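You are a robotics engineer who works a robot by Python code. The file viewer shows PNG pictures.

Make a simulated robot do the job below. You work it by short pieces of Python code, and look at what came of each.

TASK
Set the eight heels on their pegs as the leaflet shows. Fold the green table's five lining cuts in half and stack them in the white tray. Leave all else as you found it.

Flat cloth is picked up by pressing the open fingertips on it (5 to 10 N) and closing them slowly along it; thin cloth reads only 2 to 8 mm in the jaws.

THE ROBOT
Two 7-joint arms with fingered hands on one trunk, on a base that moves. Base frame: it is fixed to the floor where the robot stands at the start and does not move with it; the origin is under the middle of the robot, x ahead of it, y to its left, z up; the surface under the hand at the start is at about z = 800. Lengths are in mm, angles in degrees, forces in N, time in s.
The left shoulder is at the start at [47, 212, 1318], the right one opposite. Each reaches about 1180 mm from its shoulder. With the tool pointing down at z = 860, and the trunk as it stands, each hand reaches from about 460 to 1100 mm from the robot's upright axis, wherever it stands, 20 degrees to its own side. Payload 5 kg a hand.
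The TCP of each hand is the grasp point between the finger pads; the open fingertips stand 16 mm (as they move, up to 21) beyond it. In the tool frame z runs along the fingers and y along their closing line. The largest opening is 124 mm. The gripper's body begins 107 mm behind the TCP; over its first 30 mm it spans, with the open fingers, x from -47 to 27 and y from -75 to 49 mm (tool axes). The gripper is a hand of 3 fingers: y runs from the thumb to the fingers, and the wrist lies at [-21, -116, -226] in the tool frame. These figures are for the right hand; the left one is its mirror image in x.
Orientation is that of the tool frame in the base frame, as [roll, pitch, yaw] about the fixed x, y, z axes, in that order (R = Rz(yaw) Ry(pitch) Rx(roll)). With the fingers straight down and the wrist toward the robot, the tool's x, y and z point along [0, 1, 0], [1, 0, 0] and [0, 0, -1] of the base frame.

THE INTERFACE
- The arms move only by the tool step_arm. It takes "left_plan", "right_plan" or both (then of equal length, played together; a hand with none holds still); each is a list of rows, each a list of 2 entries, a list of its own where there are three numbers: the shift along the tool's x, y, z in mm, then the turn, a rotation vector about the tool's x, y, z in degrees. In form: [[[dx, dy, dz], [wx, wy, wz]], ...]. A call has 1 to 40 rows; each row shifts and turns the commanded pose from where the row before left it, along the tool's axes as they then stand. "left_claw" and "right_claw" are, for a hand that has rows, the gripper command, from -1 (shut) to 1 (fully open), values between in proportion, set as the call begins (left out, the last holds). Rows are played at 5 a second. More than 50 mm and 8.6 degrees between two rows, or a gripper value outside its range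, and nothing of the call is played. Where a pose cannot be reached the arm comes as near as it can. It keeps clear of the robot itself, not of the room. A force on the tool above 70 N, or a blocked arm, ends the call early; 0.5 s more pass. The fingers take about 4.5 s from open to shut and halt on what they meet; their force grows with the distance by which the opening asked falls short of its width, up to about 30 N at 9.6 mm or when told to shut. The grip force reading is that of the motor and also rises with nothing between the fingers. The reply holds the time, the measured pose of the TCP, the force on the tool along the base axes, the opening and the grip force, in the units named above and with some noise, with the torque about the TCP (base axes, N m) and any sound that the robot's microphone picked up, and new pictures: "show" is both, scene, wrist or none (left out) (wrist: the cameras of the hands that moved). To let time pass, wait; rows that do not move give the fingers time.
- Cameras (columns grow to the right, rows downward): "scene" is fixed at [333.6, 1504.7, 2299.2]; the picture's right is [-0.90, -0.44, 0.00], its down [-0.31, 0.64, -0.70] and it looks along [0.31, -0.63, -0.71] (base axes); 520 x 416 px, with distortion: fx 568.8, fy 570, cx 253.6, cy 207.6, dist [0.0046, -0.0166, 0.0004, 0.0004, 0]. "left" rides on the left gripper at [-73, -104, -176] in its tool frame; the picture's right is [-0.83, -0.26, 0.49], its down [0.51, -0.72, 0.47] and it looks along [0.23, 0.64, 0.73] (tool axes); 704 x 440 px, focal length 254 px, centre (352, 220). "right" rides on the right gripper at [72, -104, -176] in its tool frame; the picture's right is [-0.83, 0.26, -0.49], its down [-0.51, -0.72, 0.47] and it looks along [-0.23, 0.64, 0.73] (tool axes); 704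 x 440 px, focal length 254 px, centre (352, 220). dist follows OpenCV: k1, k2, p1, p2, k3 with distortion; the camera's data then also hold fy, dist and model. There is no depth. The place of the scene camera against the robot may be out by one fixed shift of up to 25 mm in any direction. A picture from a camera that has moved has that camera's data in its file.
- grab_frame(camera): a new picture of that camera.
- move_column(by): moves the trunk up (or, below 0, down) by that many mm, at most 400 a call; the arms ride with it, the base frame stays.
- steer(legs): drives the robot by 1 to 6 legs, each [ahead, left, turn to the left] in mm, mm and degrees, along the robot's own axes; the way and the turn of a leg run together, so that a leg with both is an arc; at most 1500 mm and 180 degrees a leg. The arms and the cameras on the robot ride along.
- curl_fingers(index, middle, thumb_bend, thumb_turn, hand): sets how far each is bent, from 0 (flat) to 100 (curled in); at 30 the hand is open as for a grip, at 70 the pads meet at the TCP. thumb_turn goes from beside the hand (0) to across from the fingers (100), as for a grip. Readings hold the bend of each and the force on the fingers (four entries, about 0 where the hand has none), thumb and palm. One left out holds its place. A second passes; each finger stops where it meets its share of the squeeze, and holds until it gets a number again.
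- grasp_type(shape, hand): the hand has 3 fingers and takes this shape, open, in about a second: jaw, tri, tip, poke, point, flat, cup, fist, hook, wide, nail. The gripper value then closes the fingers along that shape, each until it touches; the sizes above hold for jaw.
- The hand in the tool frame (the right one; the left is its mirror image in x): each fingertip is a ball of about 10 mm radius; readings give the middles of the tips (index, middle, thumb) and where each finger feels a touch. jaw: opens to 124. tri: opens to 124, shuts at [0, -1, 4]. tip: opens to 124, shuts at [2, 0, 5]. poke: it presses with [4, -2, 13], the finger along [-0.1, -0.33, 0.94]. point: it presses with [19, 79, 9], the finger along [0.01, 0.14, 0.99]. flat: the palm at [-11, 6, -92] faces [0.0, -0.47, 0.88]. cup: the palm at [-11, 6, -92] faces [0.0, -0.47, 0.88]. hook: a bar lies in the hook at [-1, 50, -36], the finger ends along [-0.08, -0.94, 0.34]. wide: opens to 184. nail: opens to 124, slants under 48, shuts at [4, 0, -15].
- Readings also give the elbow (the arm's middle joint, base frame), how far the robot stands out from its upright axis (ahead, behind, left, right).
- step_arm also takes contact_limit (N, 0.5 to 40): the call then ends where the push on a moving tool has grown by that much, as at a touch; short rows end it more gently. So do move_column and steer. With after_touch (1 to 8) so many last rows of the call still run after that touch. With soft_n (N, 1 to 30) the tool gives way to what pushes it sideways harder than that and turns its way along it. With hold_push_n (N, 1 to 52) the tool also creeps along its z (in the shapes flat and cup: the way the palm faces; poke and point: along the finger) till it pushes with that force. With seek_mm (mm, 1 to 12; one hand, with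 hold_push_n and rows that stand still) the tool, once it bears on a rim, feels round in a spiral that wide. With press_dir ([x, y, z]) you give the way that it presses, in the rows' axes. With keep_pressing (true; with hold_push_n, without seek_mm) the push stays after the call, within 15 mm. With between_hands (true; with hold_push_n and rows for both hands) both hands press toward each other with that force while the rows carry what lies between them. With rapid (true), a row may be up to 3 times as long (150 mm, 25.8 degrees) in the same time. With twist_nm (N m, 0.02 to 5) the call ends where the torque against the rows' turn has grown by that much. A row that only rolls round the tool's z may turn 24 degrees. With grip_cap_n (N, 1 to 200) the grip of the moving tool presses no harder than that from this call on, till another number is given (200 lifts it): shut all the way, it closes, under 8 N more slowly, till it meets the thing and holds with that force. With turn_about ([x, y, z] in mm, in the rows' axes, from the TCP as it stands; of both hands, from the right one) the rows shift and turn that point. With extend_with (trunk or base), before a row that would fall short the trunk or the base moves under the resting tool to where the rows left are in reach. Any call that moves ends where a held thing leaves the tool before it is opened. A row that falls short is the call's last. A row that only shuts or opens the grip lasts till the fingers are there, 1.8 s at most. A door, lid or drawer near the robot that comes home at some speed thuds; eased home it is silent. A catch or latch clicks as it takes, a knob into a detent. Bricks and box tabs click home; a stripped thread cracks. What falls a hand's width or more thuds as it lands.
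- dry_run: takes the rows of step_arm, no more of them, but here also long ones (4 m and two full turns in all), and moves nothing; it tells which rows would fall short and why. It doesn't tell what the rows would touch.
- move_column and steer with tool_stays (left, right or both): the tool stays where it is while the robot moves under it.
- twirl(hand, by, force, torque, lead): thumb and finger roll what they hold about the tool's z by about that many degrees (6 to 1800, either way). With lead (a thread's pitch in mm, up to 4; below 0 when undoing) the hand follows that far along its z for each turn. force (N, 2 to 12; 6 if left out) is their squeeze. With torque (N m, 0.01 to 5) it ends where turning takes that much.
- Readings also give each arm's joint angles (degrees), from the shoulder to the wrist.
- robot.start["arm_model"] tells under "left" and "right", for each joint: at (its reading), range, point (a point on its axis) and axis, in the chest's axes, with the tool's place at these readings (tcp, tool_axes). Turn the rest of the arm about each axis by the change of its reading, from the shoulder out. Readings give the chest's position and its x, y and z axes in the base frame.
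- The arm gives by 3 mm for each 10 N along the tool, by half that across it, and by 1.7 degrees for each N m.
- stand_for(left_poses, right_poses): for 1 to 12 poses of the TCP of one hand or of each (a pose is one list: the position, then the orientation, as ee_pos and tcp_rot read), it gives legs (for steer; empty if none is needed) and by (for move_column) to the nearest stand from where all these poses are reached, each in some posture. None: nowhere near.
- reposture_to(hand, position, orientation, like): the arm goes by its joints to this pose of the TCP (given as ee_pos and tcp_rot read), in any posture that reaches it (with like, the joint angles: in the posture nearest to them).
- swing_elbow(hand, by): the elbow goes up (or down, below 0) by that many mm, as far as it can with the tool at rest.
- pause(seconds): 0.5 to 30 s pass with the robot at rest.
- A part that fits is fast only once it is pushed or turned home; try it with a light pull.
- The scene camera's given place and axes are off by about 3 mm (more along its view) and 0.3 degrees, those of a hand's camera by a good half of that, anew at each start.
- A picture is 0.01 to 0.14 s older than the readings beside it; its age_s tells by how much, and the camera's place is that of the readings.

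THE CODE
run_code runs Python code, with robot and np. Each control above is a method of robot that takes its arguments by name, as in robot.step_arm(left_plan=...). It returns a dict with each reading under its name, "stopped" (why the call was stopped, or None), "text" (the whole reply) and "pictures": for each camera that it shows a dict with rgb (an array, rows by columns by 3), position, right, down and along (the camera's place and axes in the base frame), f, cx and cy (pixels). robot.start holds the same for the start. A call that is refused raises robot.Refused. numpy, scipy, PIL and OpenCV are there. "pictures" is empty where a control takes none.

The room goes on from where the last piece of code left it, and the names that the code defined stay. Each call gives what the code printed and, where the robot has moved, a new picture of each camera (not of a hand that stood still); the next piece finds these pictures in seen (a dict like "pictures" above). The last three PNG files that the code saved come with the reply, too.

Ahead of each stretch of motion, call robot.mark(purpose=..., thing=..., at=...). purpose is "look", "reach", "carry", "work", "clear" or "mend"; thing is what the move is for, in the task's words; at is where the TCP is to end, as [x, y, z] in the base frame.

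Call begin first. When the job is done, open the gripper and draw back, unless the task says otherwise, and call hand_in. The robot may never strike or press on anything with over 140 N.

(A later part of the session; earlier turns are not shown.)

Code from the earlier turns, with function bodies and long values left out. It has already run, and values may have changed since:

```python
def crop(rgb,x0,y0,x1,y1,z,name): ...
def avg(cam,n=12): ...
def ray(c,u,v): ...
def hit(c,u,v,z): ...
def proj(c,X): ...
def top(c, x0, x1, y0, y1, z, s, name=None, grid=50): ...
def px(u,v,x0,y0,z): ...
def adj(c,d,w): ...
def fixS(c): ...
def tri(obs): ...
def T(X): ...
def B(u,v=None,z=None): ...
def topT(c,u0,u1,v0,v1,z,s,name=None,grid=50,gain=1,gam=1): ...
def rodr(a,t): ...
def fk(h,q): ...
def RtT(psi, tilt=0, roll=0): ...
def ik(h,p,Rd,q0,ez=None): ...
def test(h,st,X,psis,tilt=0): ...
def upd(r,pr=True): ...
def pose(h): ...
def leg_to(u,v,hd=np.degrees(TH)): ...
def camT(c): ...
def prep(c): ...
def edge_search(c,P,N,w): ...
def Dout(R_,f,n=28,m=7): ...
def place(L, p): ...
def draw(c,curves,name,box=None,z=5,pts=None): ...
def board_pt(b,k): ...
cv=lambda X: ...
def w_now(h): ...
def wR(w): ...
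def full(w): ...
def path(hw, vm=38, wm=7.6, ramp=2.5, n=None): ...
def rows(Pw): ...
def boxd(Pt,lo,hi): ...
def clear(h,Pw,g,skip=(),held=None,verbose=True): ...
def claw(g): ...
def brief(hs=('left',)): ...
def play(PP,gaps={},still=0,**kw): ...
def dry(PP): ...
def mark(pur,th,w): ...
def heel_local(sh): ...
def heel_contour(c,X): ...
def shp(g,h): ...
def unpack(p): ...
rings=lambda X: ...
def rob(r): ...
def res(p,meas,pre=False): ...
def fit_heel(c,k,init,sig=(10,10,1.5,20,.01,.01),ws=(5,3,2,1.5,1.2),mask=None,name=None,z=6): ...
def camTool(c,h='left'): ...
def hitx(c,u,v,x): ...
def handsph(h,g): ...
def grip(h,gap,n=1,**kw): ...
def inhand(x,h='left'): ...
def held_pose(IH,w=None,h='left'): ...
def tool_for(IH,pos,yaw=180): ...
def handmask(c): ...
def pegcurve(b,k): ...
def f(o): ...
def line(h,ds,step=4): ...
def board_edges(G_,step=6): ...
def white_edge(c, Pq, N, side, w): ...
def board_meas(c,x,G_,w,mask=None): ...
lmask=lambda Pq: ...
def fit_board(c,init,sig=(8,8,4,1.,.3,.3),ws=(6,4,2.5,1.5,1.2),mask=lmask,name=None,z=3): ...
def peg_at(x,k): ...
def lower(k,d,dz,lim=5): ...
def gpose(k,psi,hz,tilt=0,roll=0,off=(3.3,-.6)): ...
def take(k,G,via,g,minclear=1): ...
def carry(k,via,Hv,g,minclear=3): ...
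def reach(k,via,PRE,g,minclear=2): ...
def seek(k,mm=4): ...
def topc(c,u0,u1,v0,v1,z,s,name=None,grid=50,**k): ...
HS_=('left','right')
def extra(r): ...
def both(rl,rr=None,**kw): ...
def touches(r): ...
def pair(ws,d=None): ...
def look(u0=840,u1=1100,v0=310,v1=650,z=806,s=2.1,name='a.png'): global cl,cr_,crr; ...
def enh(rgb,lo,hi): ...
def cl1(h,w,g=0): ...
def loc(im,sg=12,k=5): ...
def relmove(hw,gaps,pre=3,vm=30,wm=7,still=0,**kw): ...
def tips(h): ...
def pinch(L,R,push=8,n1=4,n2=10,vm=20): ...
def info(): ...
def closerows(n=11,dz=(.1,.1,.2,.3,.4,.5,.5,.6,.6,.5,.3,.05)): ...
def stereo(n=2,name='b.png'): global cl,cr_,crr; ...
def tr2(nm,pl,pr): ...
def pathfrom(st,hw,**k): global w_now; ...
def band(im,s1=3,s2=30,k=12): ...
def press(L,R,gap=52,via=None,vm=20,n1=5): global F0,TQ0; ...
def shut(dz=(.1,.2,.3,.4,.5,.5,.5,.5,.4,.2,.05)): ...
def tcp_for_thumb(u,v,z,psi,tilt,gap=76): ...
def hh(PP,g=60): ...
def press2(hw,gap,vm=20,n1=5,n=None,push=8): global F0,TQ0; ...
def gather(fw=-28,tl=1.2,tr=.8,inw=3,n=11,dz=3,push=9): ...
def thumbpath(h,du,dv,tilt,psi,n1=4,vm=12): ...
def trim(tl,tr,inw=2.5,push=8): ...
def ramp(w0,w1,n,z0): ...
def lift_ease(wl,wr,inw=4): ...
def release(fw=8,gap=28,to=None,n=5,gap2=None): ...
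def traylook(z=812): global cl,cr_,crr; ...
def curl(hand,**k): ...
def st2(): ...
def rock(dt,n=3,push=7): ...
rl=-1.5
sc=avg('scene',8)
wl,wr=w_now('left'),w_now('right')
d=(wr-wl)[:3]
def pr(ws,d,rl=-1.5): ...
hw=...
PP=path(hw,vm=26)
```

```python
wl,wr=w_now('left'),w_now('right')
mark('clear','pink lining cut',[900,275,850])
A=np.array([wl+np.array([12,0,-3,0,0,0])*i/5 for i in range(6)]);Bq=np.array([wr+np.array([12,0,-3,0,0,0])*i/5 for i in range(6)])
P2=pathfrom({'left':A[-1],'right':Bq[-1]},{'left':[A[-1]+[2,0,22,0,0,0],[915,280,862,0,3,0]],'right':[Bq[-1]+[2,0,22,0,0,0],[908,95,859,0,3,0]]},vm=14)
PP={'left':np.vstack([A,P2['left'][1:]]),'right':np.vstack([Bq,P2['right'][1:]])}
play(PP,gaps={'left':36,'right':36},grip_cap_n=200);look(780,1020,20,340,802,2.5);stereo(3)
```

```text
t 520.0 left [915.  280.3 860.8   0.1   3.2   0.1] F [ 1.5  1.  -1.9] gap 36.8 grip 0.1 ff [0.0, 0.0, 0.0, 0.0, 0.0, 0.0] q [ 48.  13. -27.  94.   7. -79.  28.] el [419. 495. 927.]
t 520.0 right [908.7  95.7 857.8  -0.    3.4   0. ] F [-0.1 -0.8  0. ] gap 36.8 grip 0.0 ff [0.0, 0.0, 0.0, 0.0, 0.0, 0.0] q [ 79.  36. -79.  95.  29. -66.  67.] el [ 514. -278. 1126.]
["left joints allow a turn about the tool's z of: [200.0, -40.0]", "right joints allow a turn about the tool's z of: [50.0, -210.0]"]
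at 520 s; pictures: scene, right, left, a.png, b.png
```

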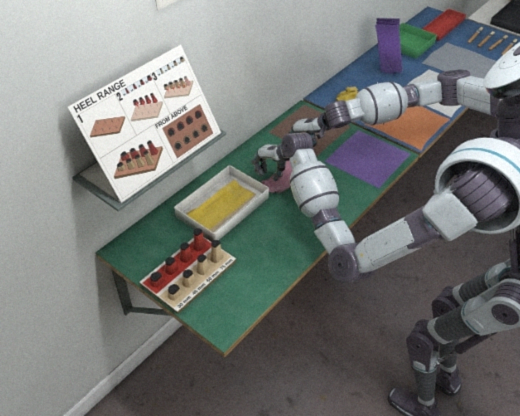

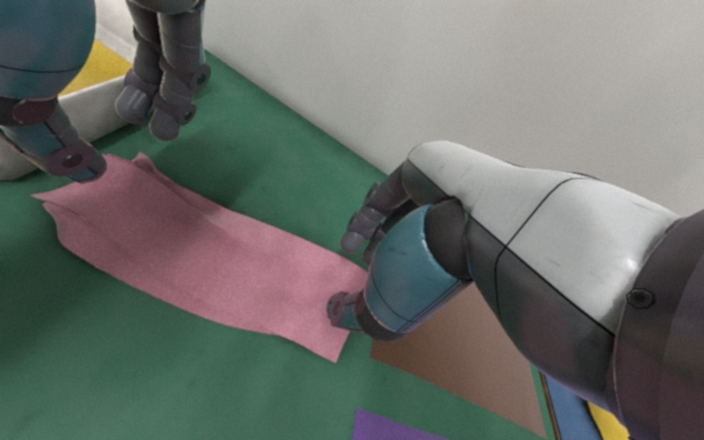

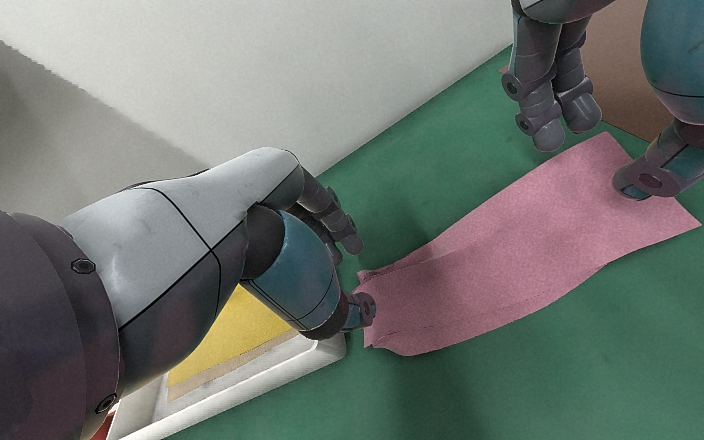

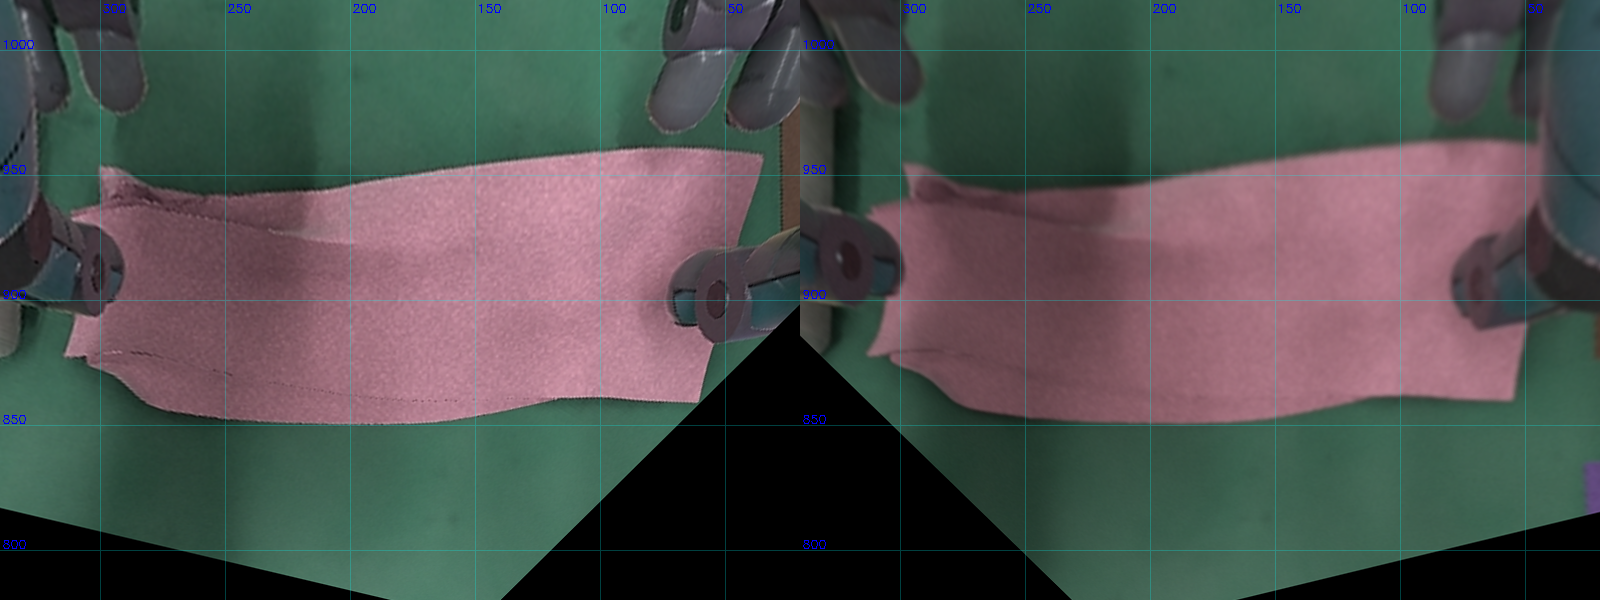

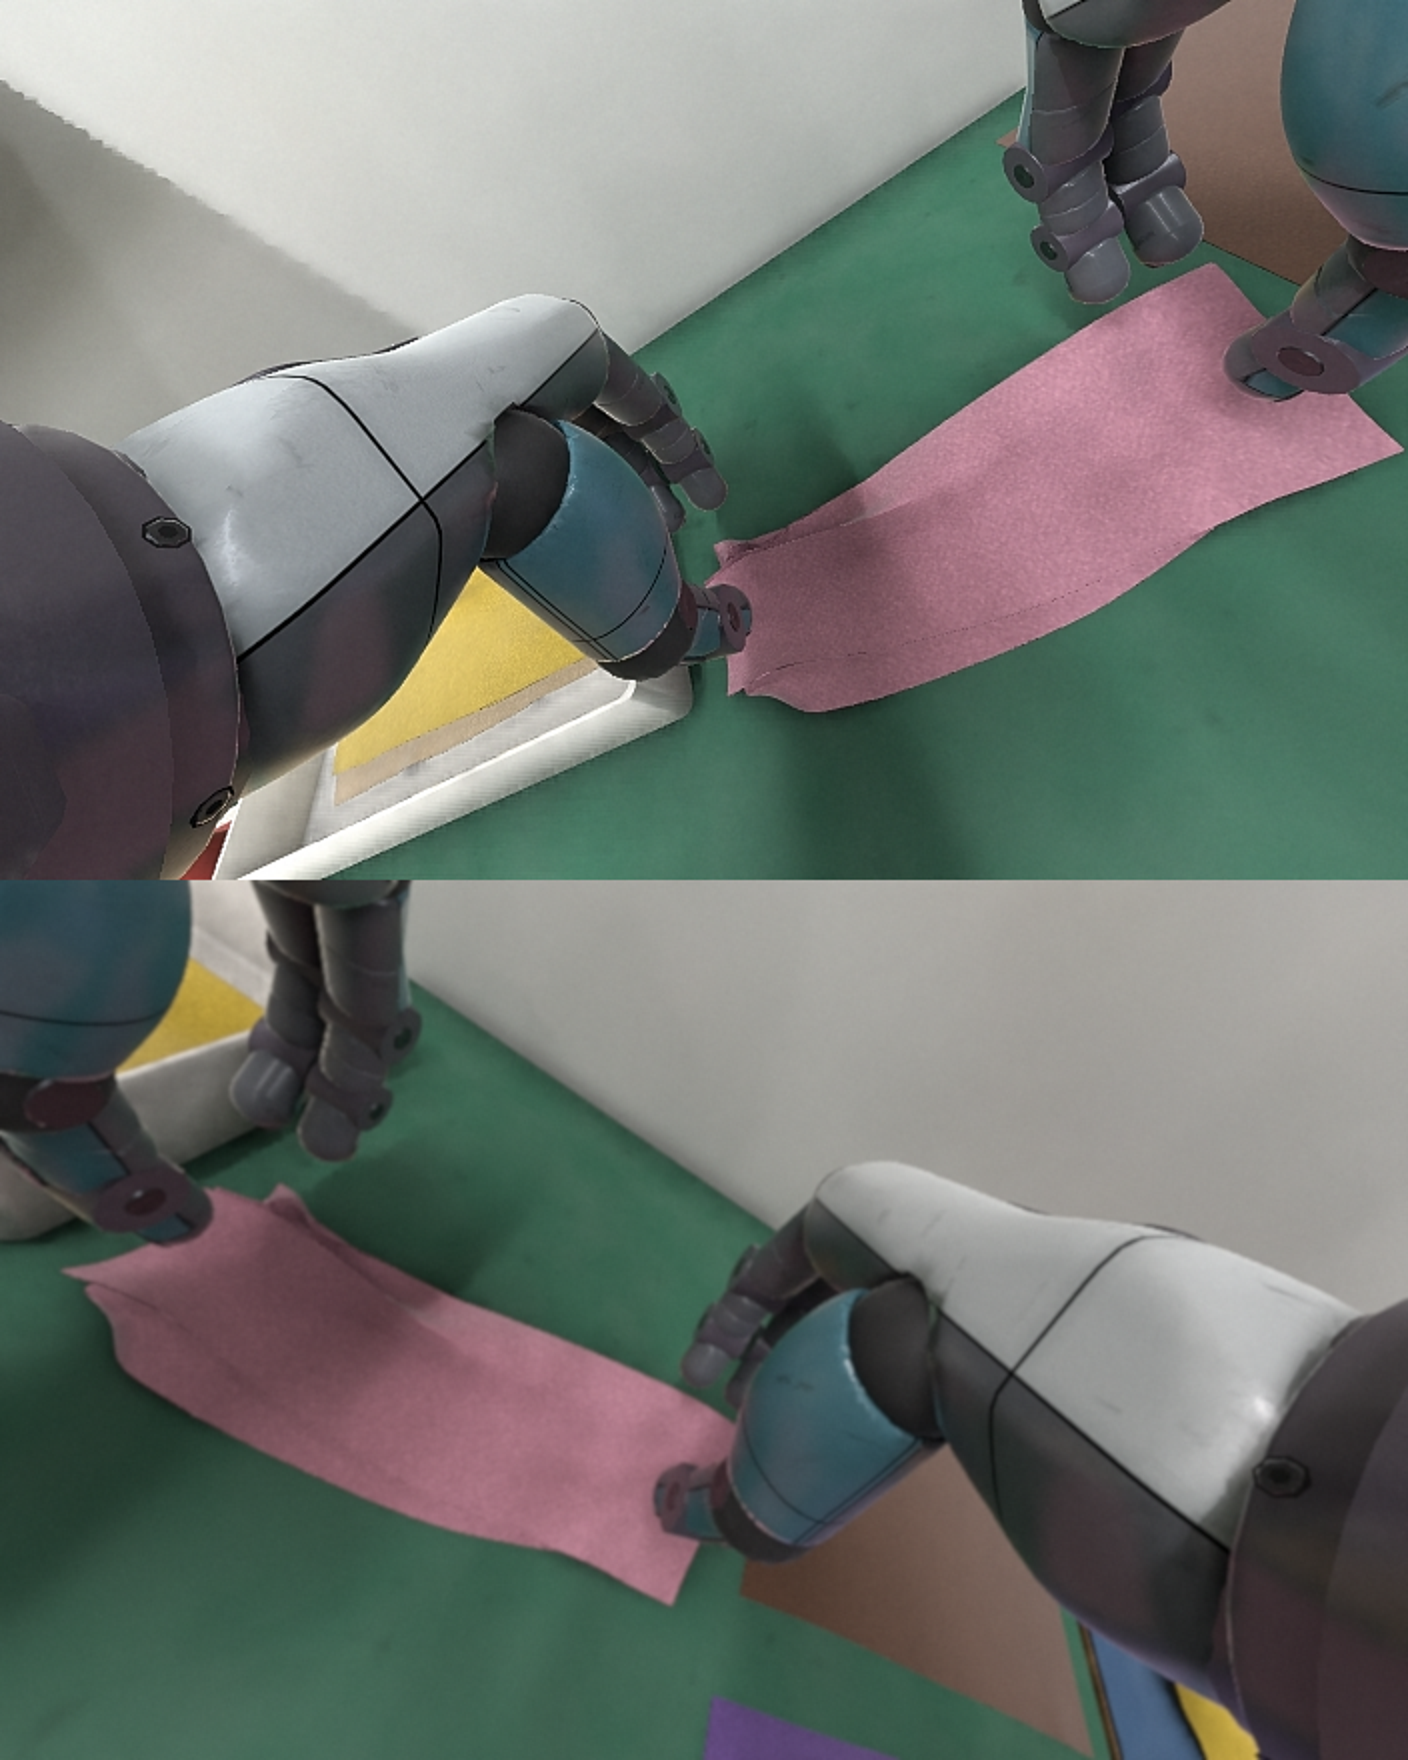

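```python
L=tcp_for_thumb(891,283,835,0,15);R=tcp_for_thumb(868,97,831.6,0,15)
print(np.round(L),np.round(R))
mark('reach','pink lining cut',L)
press2({'left':[np.array(L)+[0,0,14,0,-2,0],L],'right':[np.array(R)+[0,0,14,0,-2,0],R]},76,vm=14,n1=5,push=4)
```

```text
[937. 283. 835.   0.  15.   0.] [914.  97. 832.   0.  15.   0.]
left 6 rows; ik err 0.0; q [ 44.  14. -27.  94.  -1. -63.  31.] hand-table 7@6; hand-tray 22@5;
right 6 rows; ik err 0.0; q [ 74.  37. -80.  97.  11. -61.  76.] hand-table 3@6;
t 521.5 left [937.7 283.1 835.6  -0.   15.   -0.2] F [ 1.2  1.2 -1.8] gap 74.8 grip 0.1 ff [0.0, 0.1, 0.0, 0.0, 0.0, 0.0] q [ 44.  14. -28.  93.  -1. -63.  32.] el [388. 503. 912.]
t 521.5 right [913.4  96.9 832.7   0.1  14.7  -0.1] F [-0.2 -0.9  0. ] gap 74.2 grip 0.0 ff [0.0, 0.1, 0.0, 0.1, 0.0, 0.0] q [ 74.  37. -80.  97.  11. -61.  76.] el [ 494. -282. 1099.]
["left joints allow a turn about the tool's z of: [220.0, -50.0]", "right joints allow a turn about the tool's z of: [50.0, -60.0]"]
t 523.1 left [939.6 282.3 829.4  -0.   14.4  -0.2] F [0.2 1.5 7.3] gap 77.1 grip 0.1 ff [0.0, 0.0, 0.0, 0.1, 0.0, 0.0] q [ 44.  14. -28.  92.  -0. -63.  31.] el [389. 502. 912.]
t 523.1 right [914.   96.9 825.1   0.1  14.6  -0.1] F [ 0.  -0.5  1.4] gap 74.2 grip 0.0 ff [0.0, 0.1, 0.0, 0.0, 0.0, 0.0] q [ 74.  36. -80.  96.  11. -60.  76.] el [ 493. -279. 1095.]
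lever [  9.1 -56.5  -0.9] [  1.4 -96.9 -24.9]
left tips [[-9.2, 47.2, 5.2], [15.6, 47.0, 4.3], [1.1, -48.9, 4.1]] torque [-0.19  0.48 -0.19]
right tips [[8.9, 46.7, 4.4], [-15.8, 47.3, 3.7], [0.2, -48.2, 5.0]] torque [0.07 0.11 0.1 ]
at 523 s; pictures: scene, right, left
```

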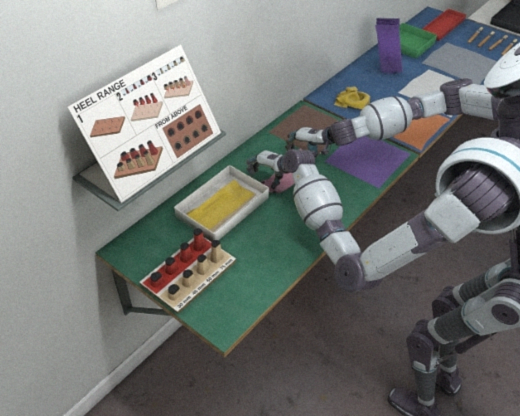

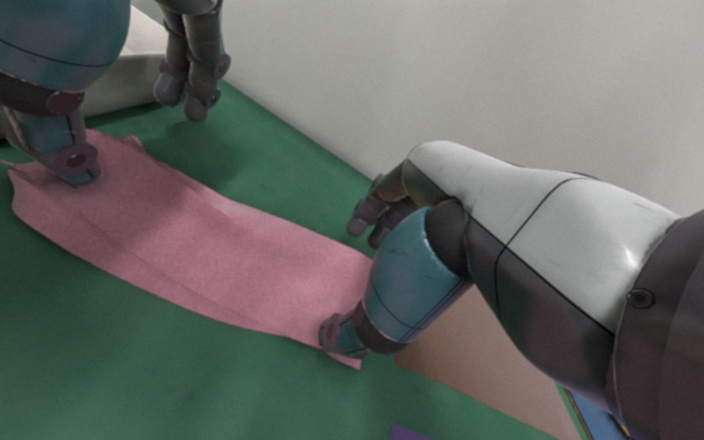

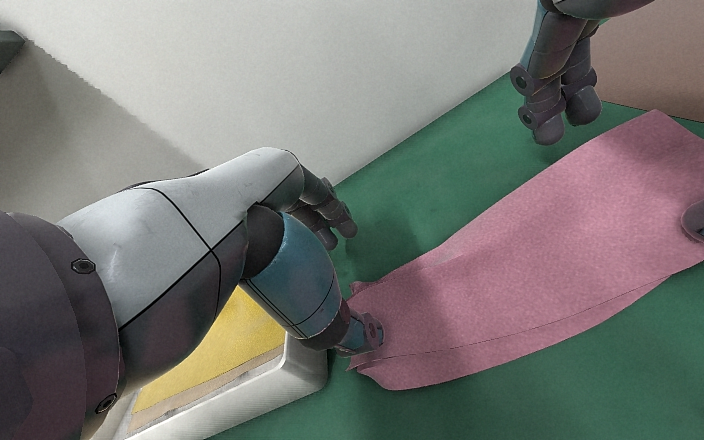

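```python
def drag(du,dv=(0,0),n=10,push=4):
    a={}
    for h,d_u,d_v in zip(HS_,du,dv):
        w=w_now(h);s=np.linspace(0,1,n+1);s=s*s*(3-2*s)*.5+s*.5
        a[h]=rows(np.array([w+np.array([d_u,d_v,0,0,0,0])*x for x in s]))
    return both(a['left'],a['right'],hold_push_n=push)
mark('work','pink lining cut',w_now('left')+[-80,0,0,0,0,0])
drag((-80,-62),(2,-2));look(740,1000,20,340,802,2.5);stereo(3)
```

```text
t 525.6 left [863.8 284.7 828.7   0.1  14.7  -0.5] F [11.6  0.4 14. ] gap 83.2 grip 0.0 ff [0.0, 0.0, 0.0, 0.0, 0.0, 0.1] q [ 36.  16. -27. 104.  -3. -67.  33.] el [329. 520. 888.]
t 525.6 right [856.5  94.6 823.8  -0.2  14.6  -0.2] F [ 6.8 -0.  11.9] gap 79.5 grip 0.1 ff [0.0, 0.0, 0.0, 0.0, 5.6, 0.0] q [ 70.  40. -79. 104.   8. -65.  78.] el [ 466. -303. 1084.]
at 529 s; pictures: scene, right, left, a.png, b.png
```

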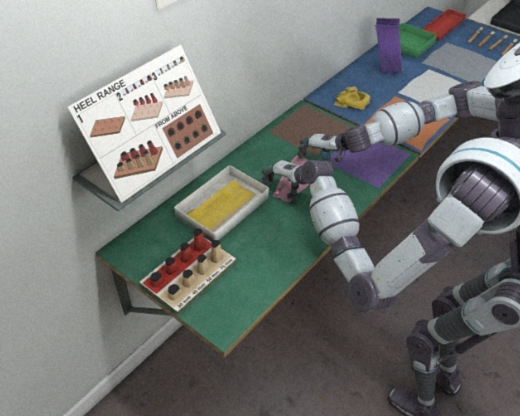

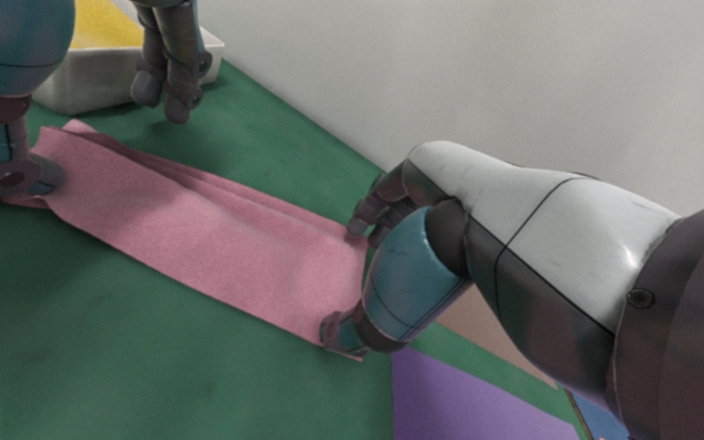

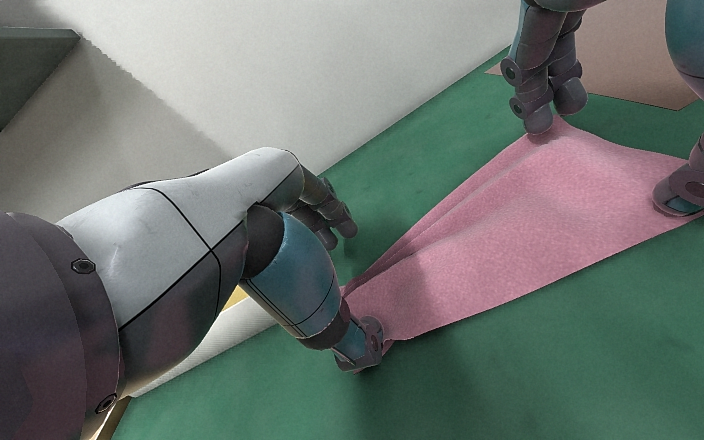

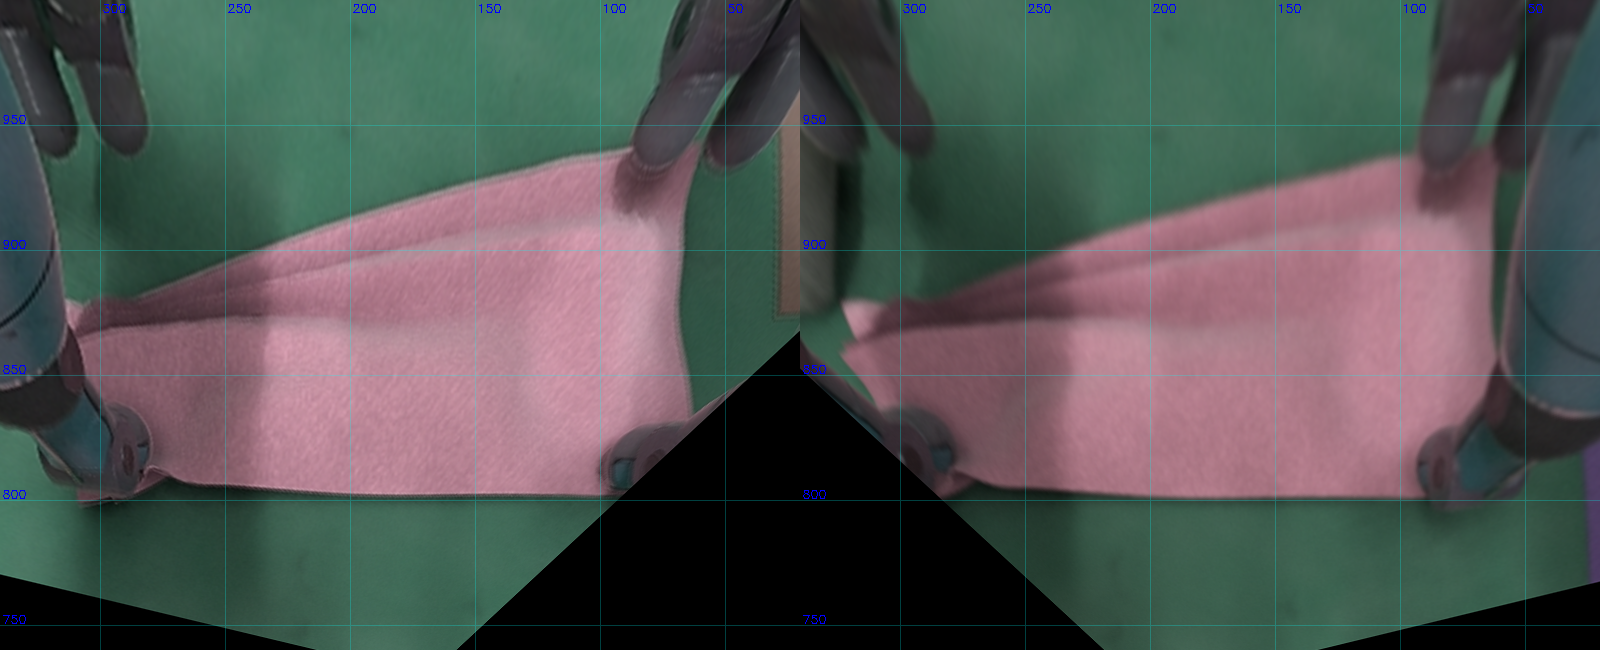

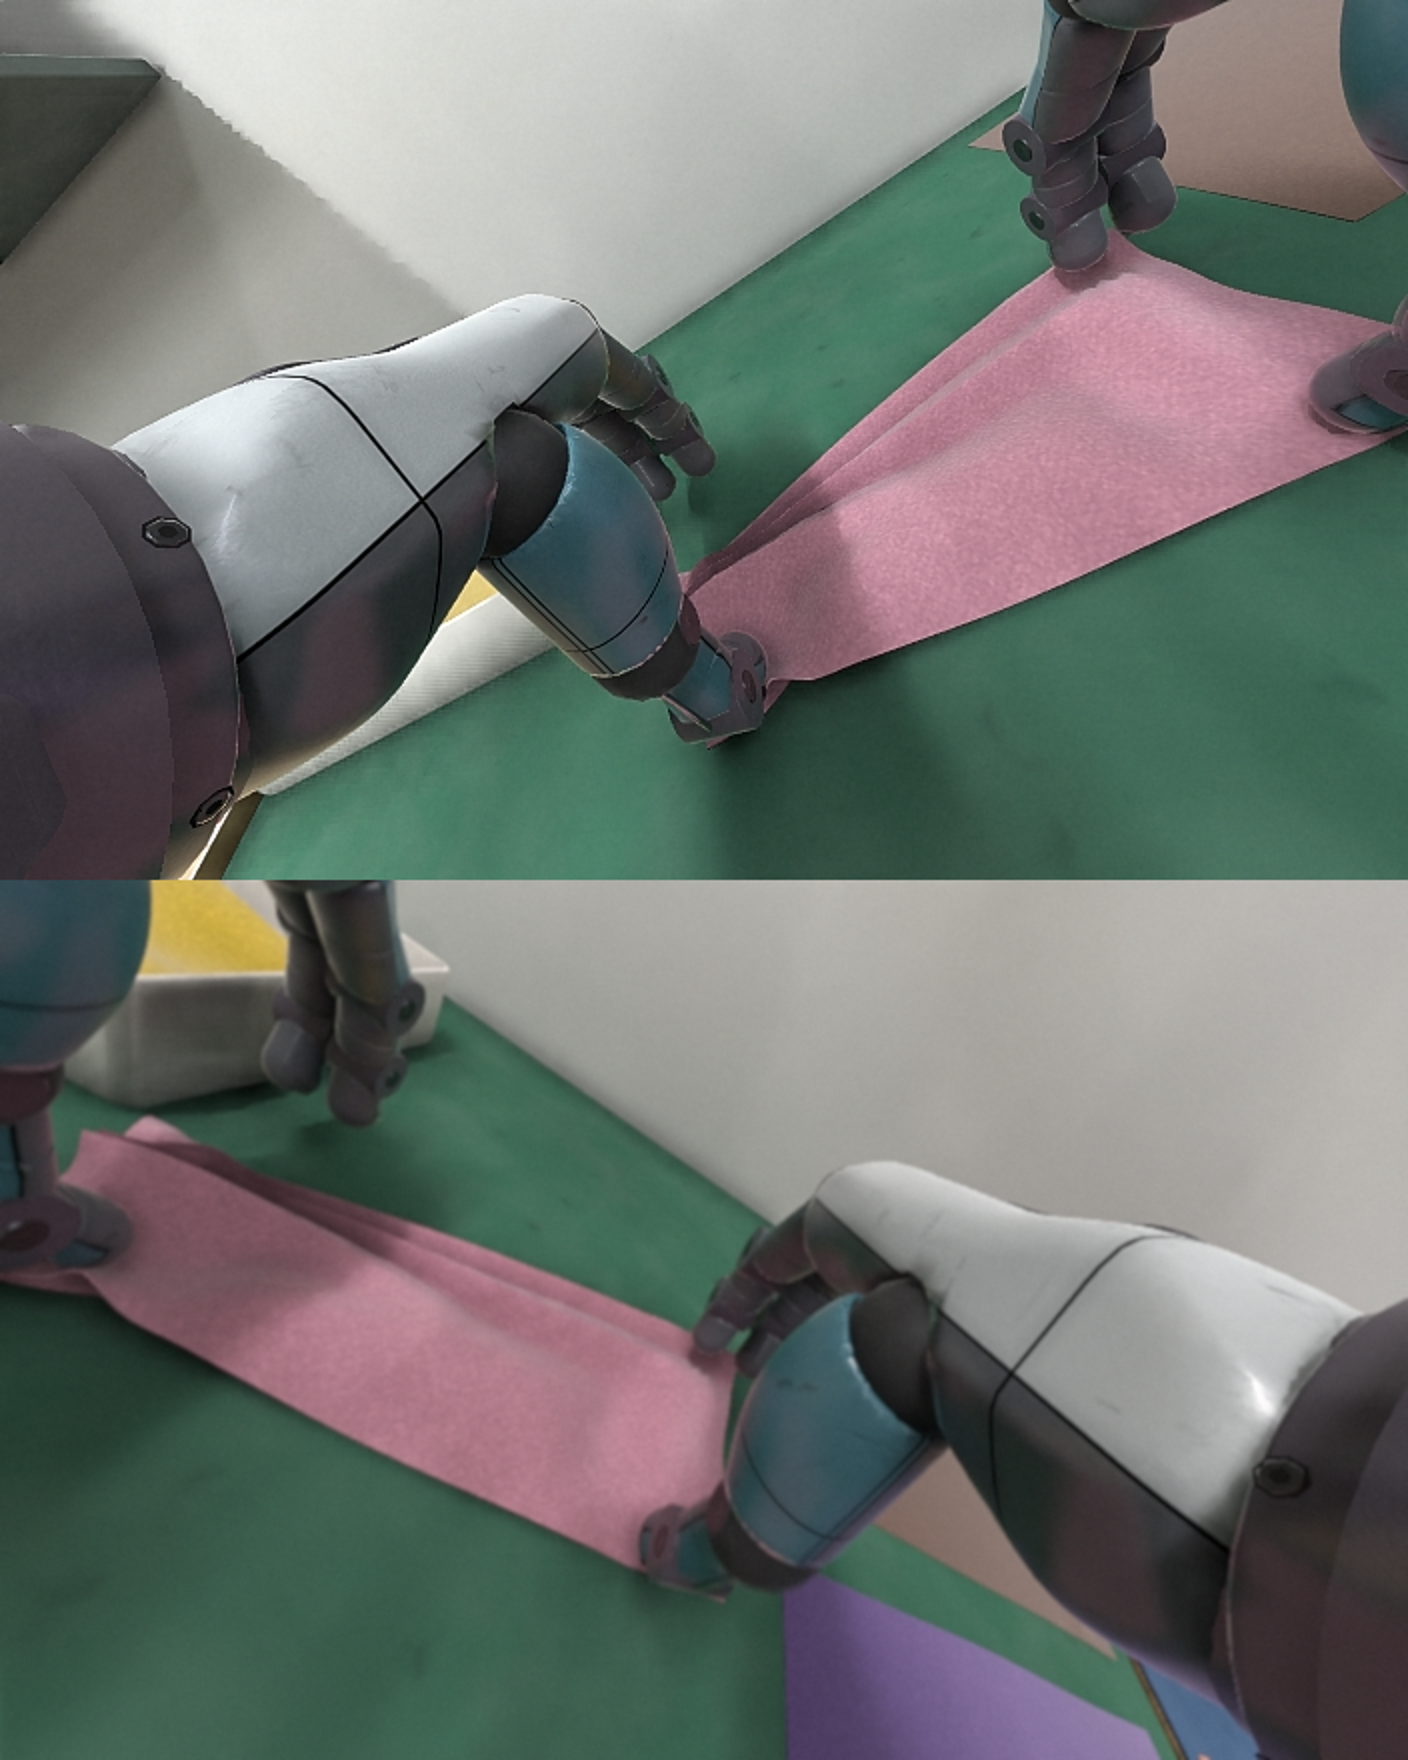

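```python
w=w_now('left');L=np.array(tcp_for_thumb(812,246,835,-18,15));print(L.round())
mark('reach','pink lining cut',L)
wr=w_now('right')
hw={'left':[w+[8,0,22,0,0,0],L+[0,4,14,2,0,0],L],'right':[wr+[2,0,3,0,0,0],wr+[3,0,4,0,0,0],wr+[3,0,4,0,0,0]]}
PP=path(hw,vm=16,wm=6);print(hh(PP,76));clear('left',PP['left'],76)
play(PP);look(740,1000,20,340,802,2.5)
```

```text
[856. 232. 835. -18.  15.   0.]
(np.float64(21.0), 5, (np.int64(36), np.int64(36)), 40)
left 9 rows; ik err 0.0; q [ 39.  20. -32. 104.  12. -60.  21.] hand-table 1@0; hand-tray 19@0;
t 531.9 left [852.9 232.2 829.  -18.   14.9   0.6] F [1.1 0.9 1.3] gap 75.4 grip 0.1 ff [0.0, 0.1, 0.1, 0.0, 0.0, 0.0] q [ 38.  20. -32. 104.  11. -60.  20.] el [345. 546. 903.]
t 531.9 right [857.3  94.5 824.4  -0.1  14.7  -0.3] F [-0.1  0.3  3.4] gap 75.7 grip 0.0 ff [0.0, 0.0, 0.1, 0.1, 0.8, 0.0] q [ 70.  40. -79. 104.   7. -65.  78.] el [ 466. -302. 1083.]
["left joints allow a turn about the tool's z of: [220.0, -40.0]", "right joints allow a turn about the tool's z of: [80.0, -60.0]"]
at 532 s; pictures: scene, right, left, a.png
```

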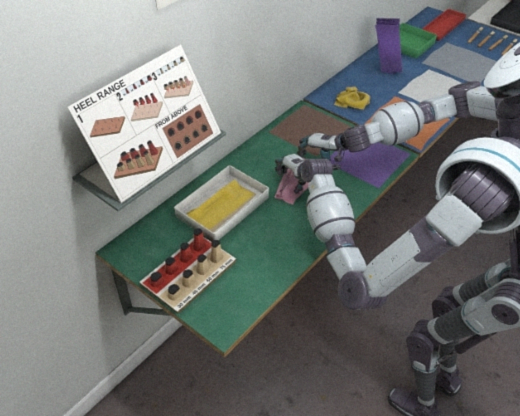

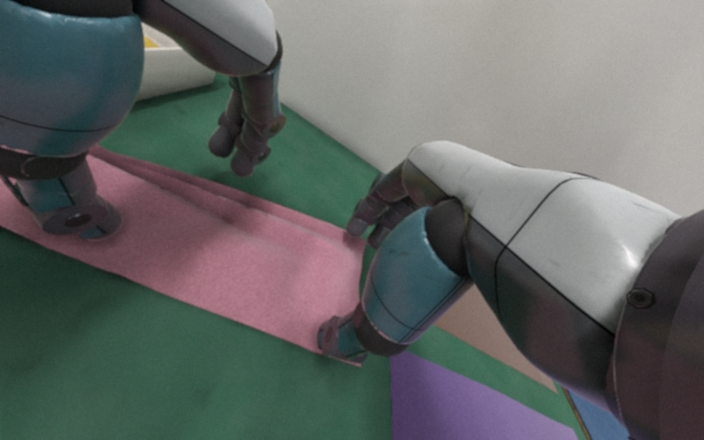

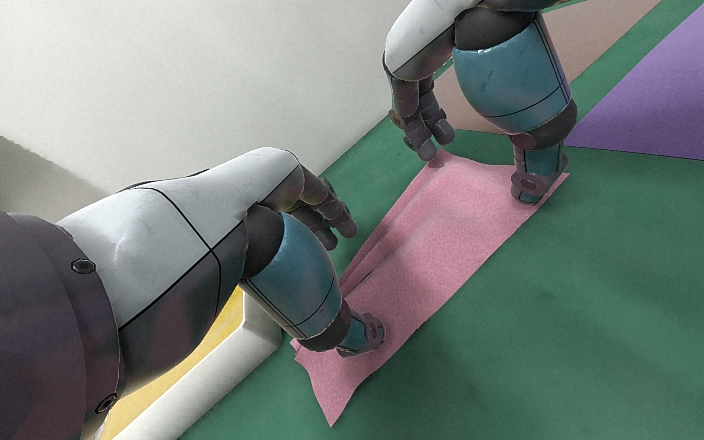

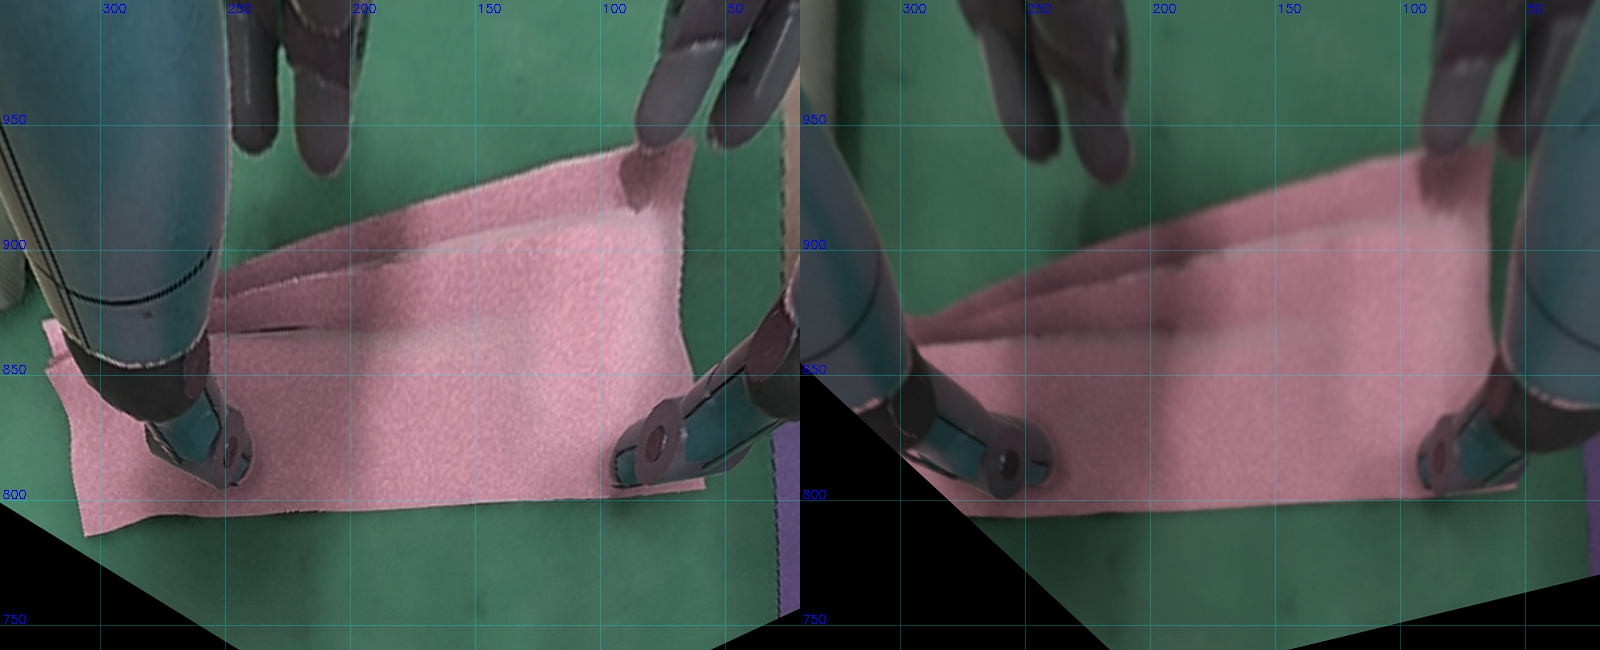

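```python
mark('work','pink lining cut',w_now('left')+[-60,0,0,0,0,0])
drag((-62,-50),(6,2),n=9,push=2.5);look(680,960,20,340,802,2.5);stereo(3)
```

```text
t 534.2 left [794.1 237.7 828.8 -18.1  14.9   0.6] F [8.6 0.2 9.9] gap 80.9 grip 0.0 ff [0.0, 0.0, 0.1, 0.0, 1.7, 0.0] q [ 32.  22. -31. 112.   9. -62.  22.] el [299. 564. 891.]
t 534.2 right [810.1  96.6 824.   -0.   14.6  -0.3] F [ 4.8 -1.7  8.7] gap 78.6 grip 0.0 ff [0.0, 0.1, 0.1, 0.0, 3.4, 0.0] q [ 67.  42. -79. 111.   5. -69.  80.] el [ 445. -316. 1074.]
at 534 s; pictures: scene, right, left, a.png, b.png
```

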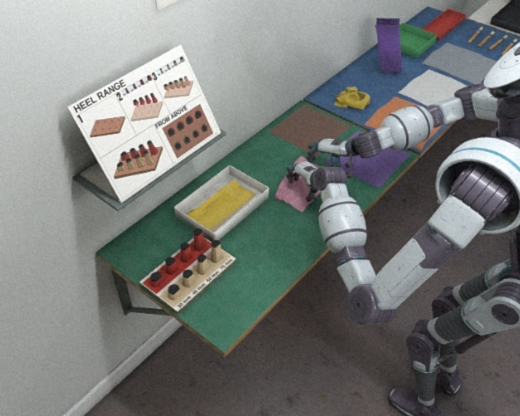

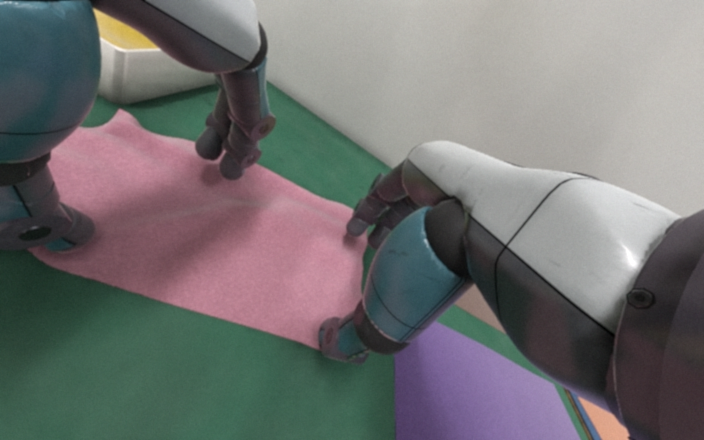

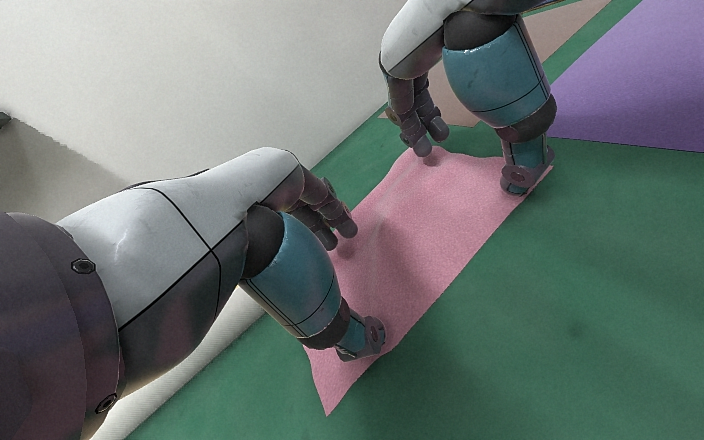

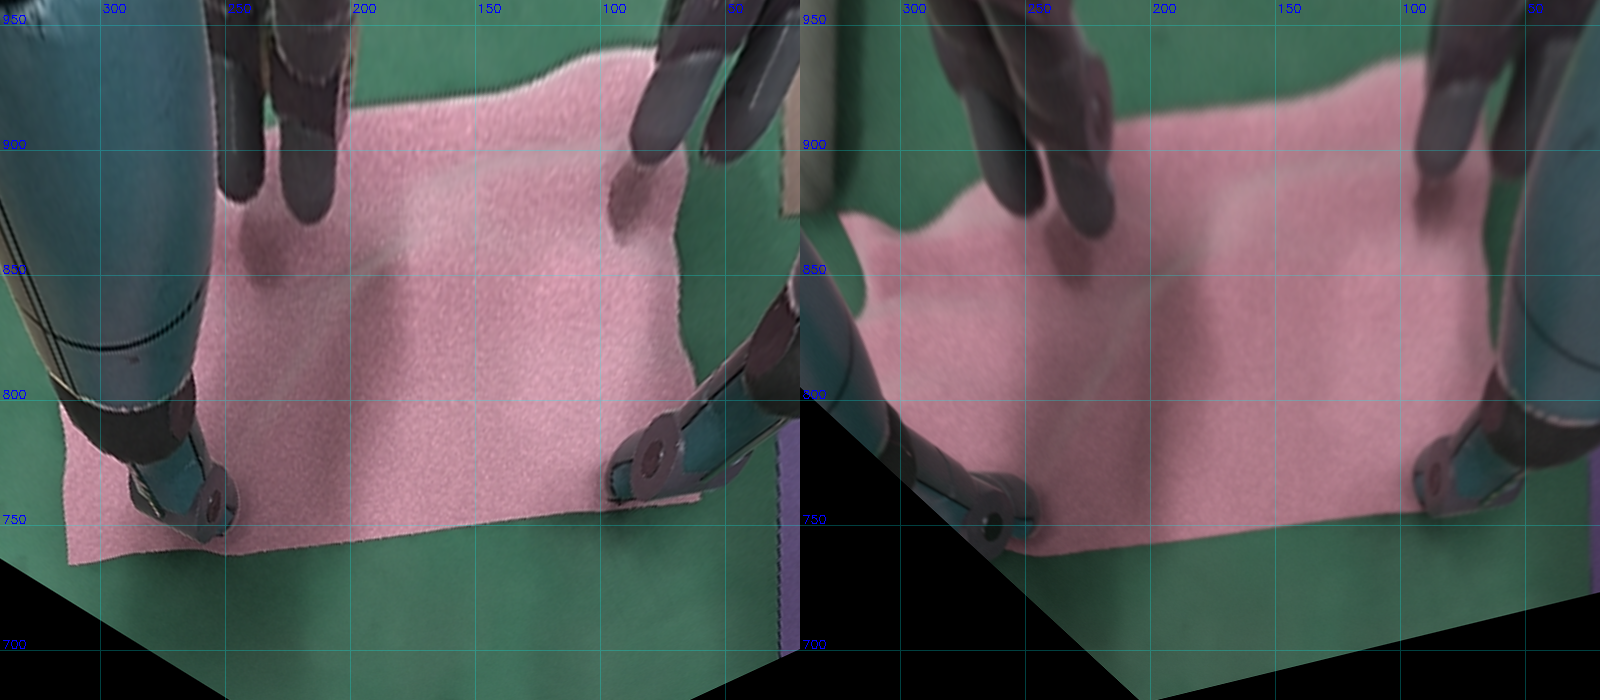

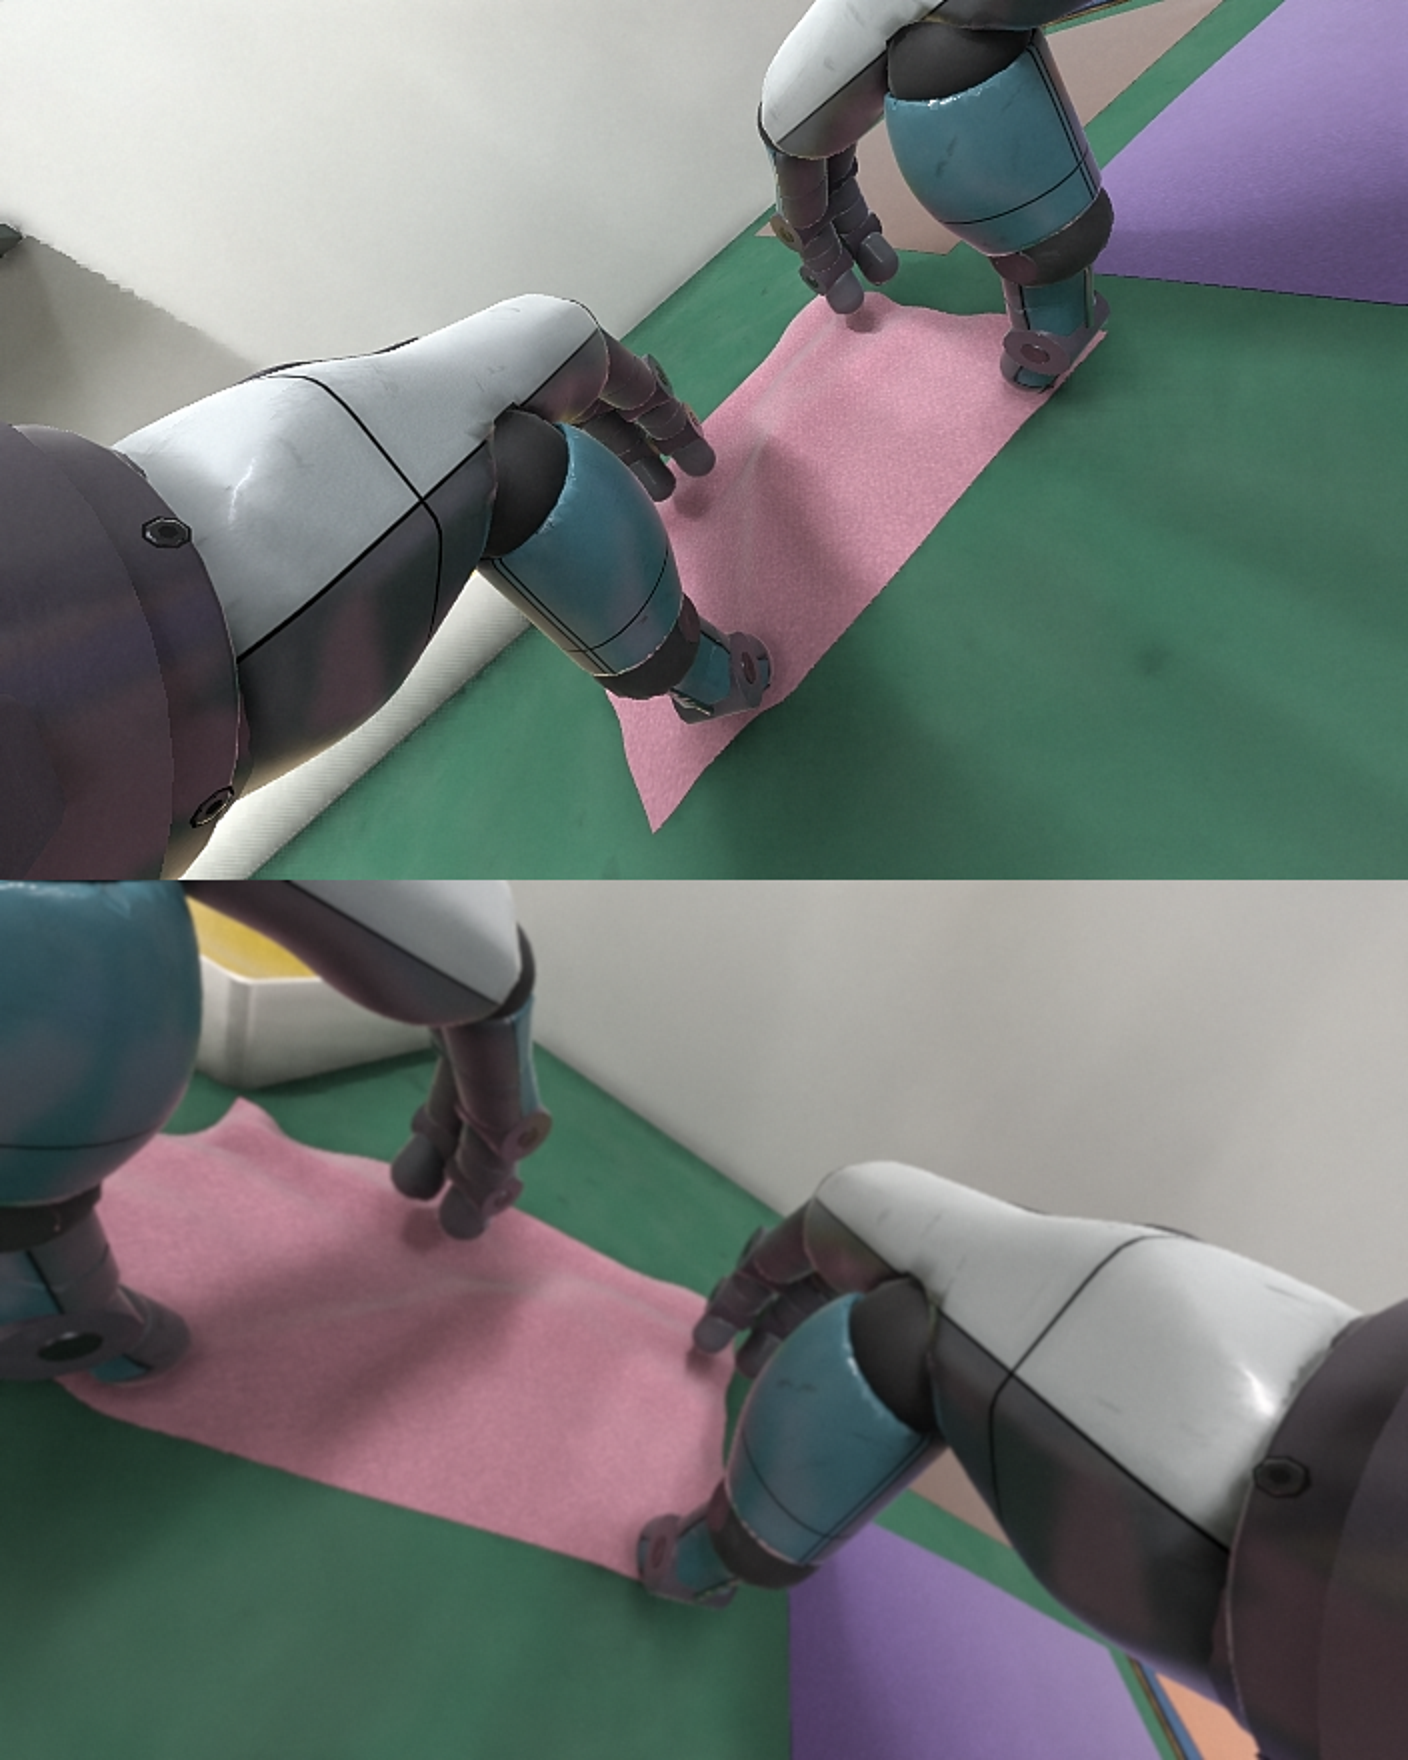

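```python
mark('work','pink lining cut',w_now('left')+[-125,0,0,0,0,0])
drag((-122,-142),(4,2),n=14,push=2.5);look(580,900,20,340,802,2.5);stereo(3)
```

```text
t 537.6 left [673.1 242.  825.5 -18.3  15.    0.3] F [ 8.8  0.5 11.1] gap 80.0 grip 0.2 ff [0.0, 0.0, 0.0, 0.1, 4.8, 0.0] q [ 19.  25. -31. 126.   2. -64.  25.] el [197. 589. 881.]
t 537.6 right [669.2  98.1 822.5  -0.   14.6  -0.2] F [ 6.  -0.8 10.8] gap 79.5 grip 0.0 ff [0.0, 0.1, 0.0, 0.1, 3.7, 0.0] q [ 56.  47. -79. 128.  -5. -80.  83.] el [ 379. -348. 1047.]
at 538 s; pictures: scene, right, left, a.png, b.png
```

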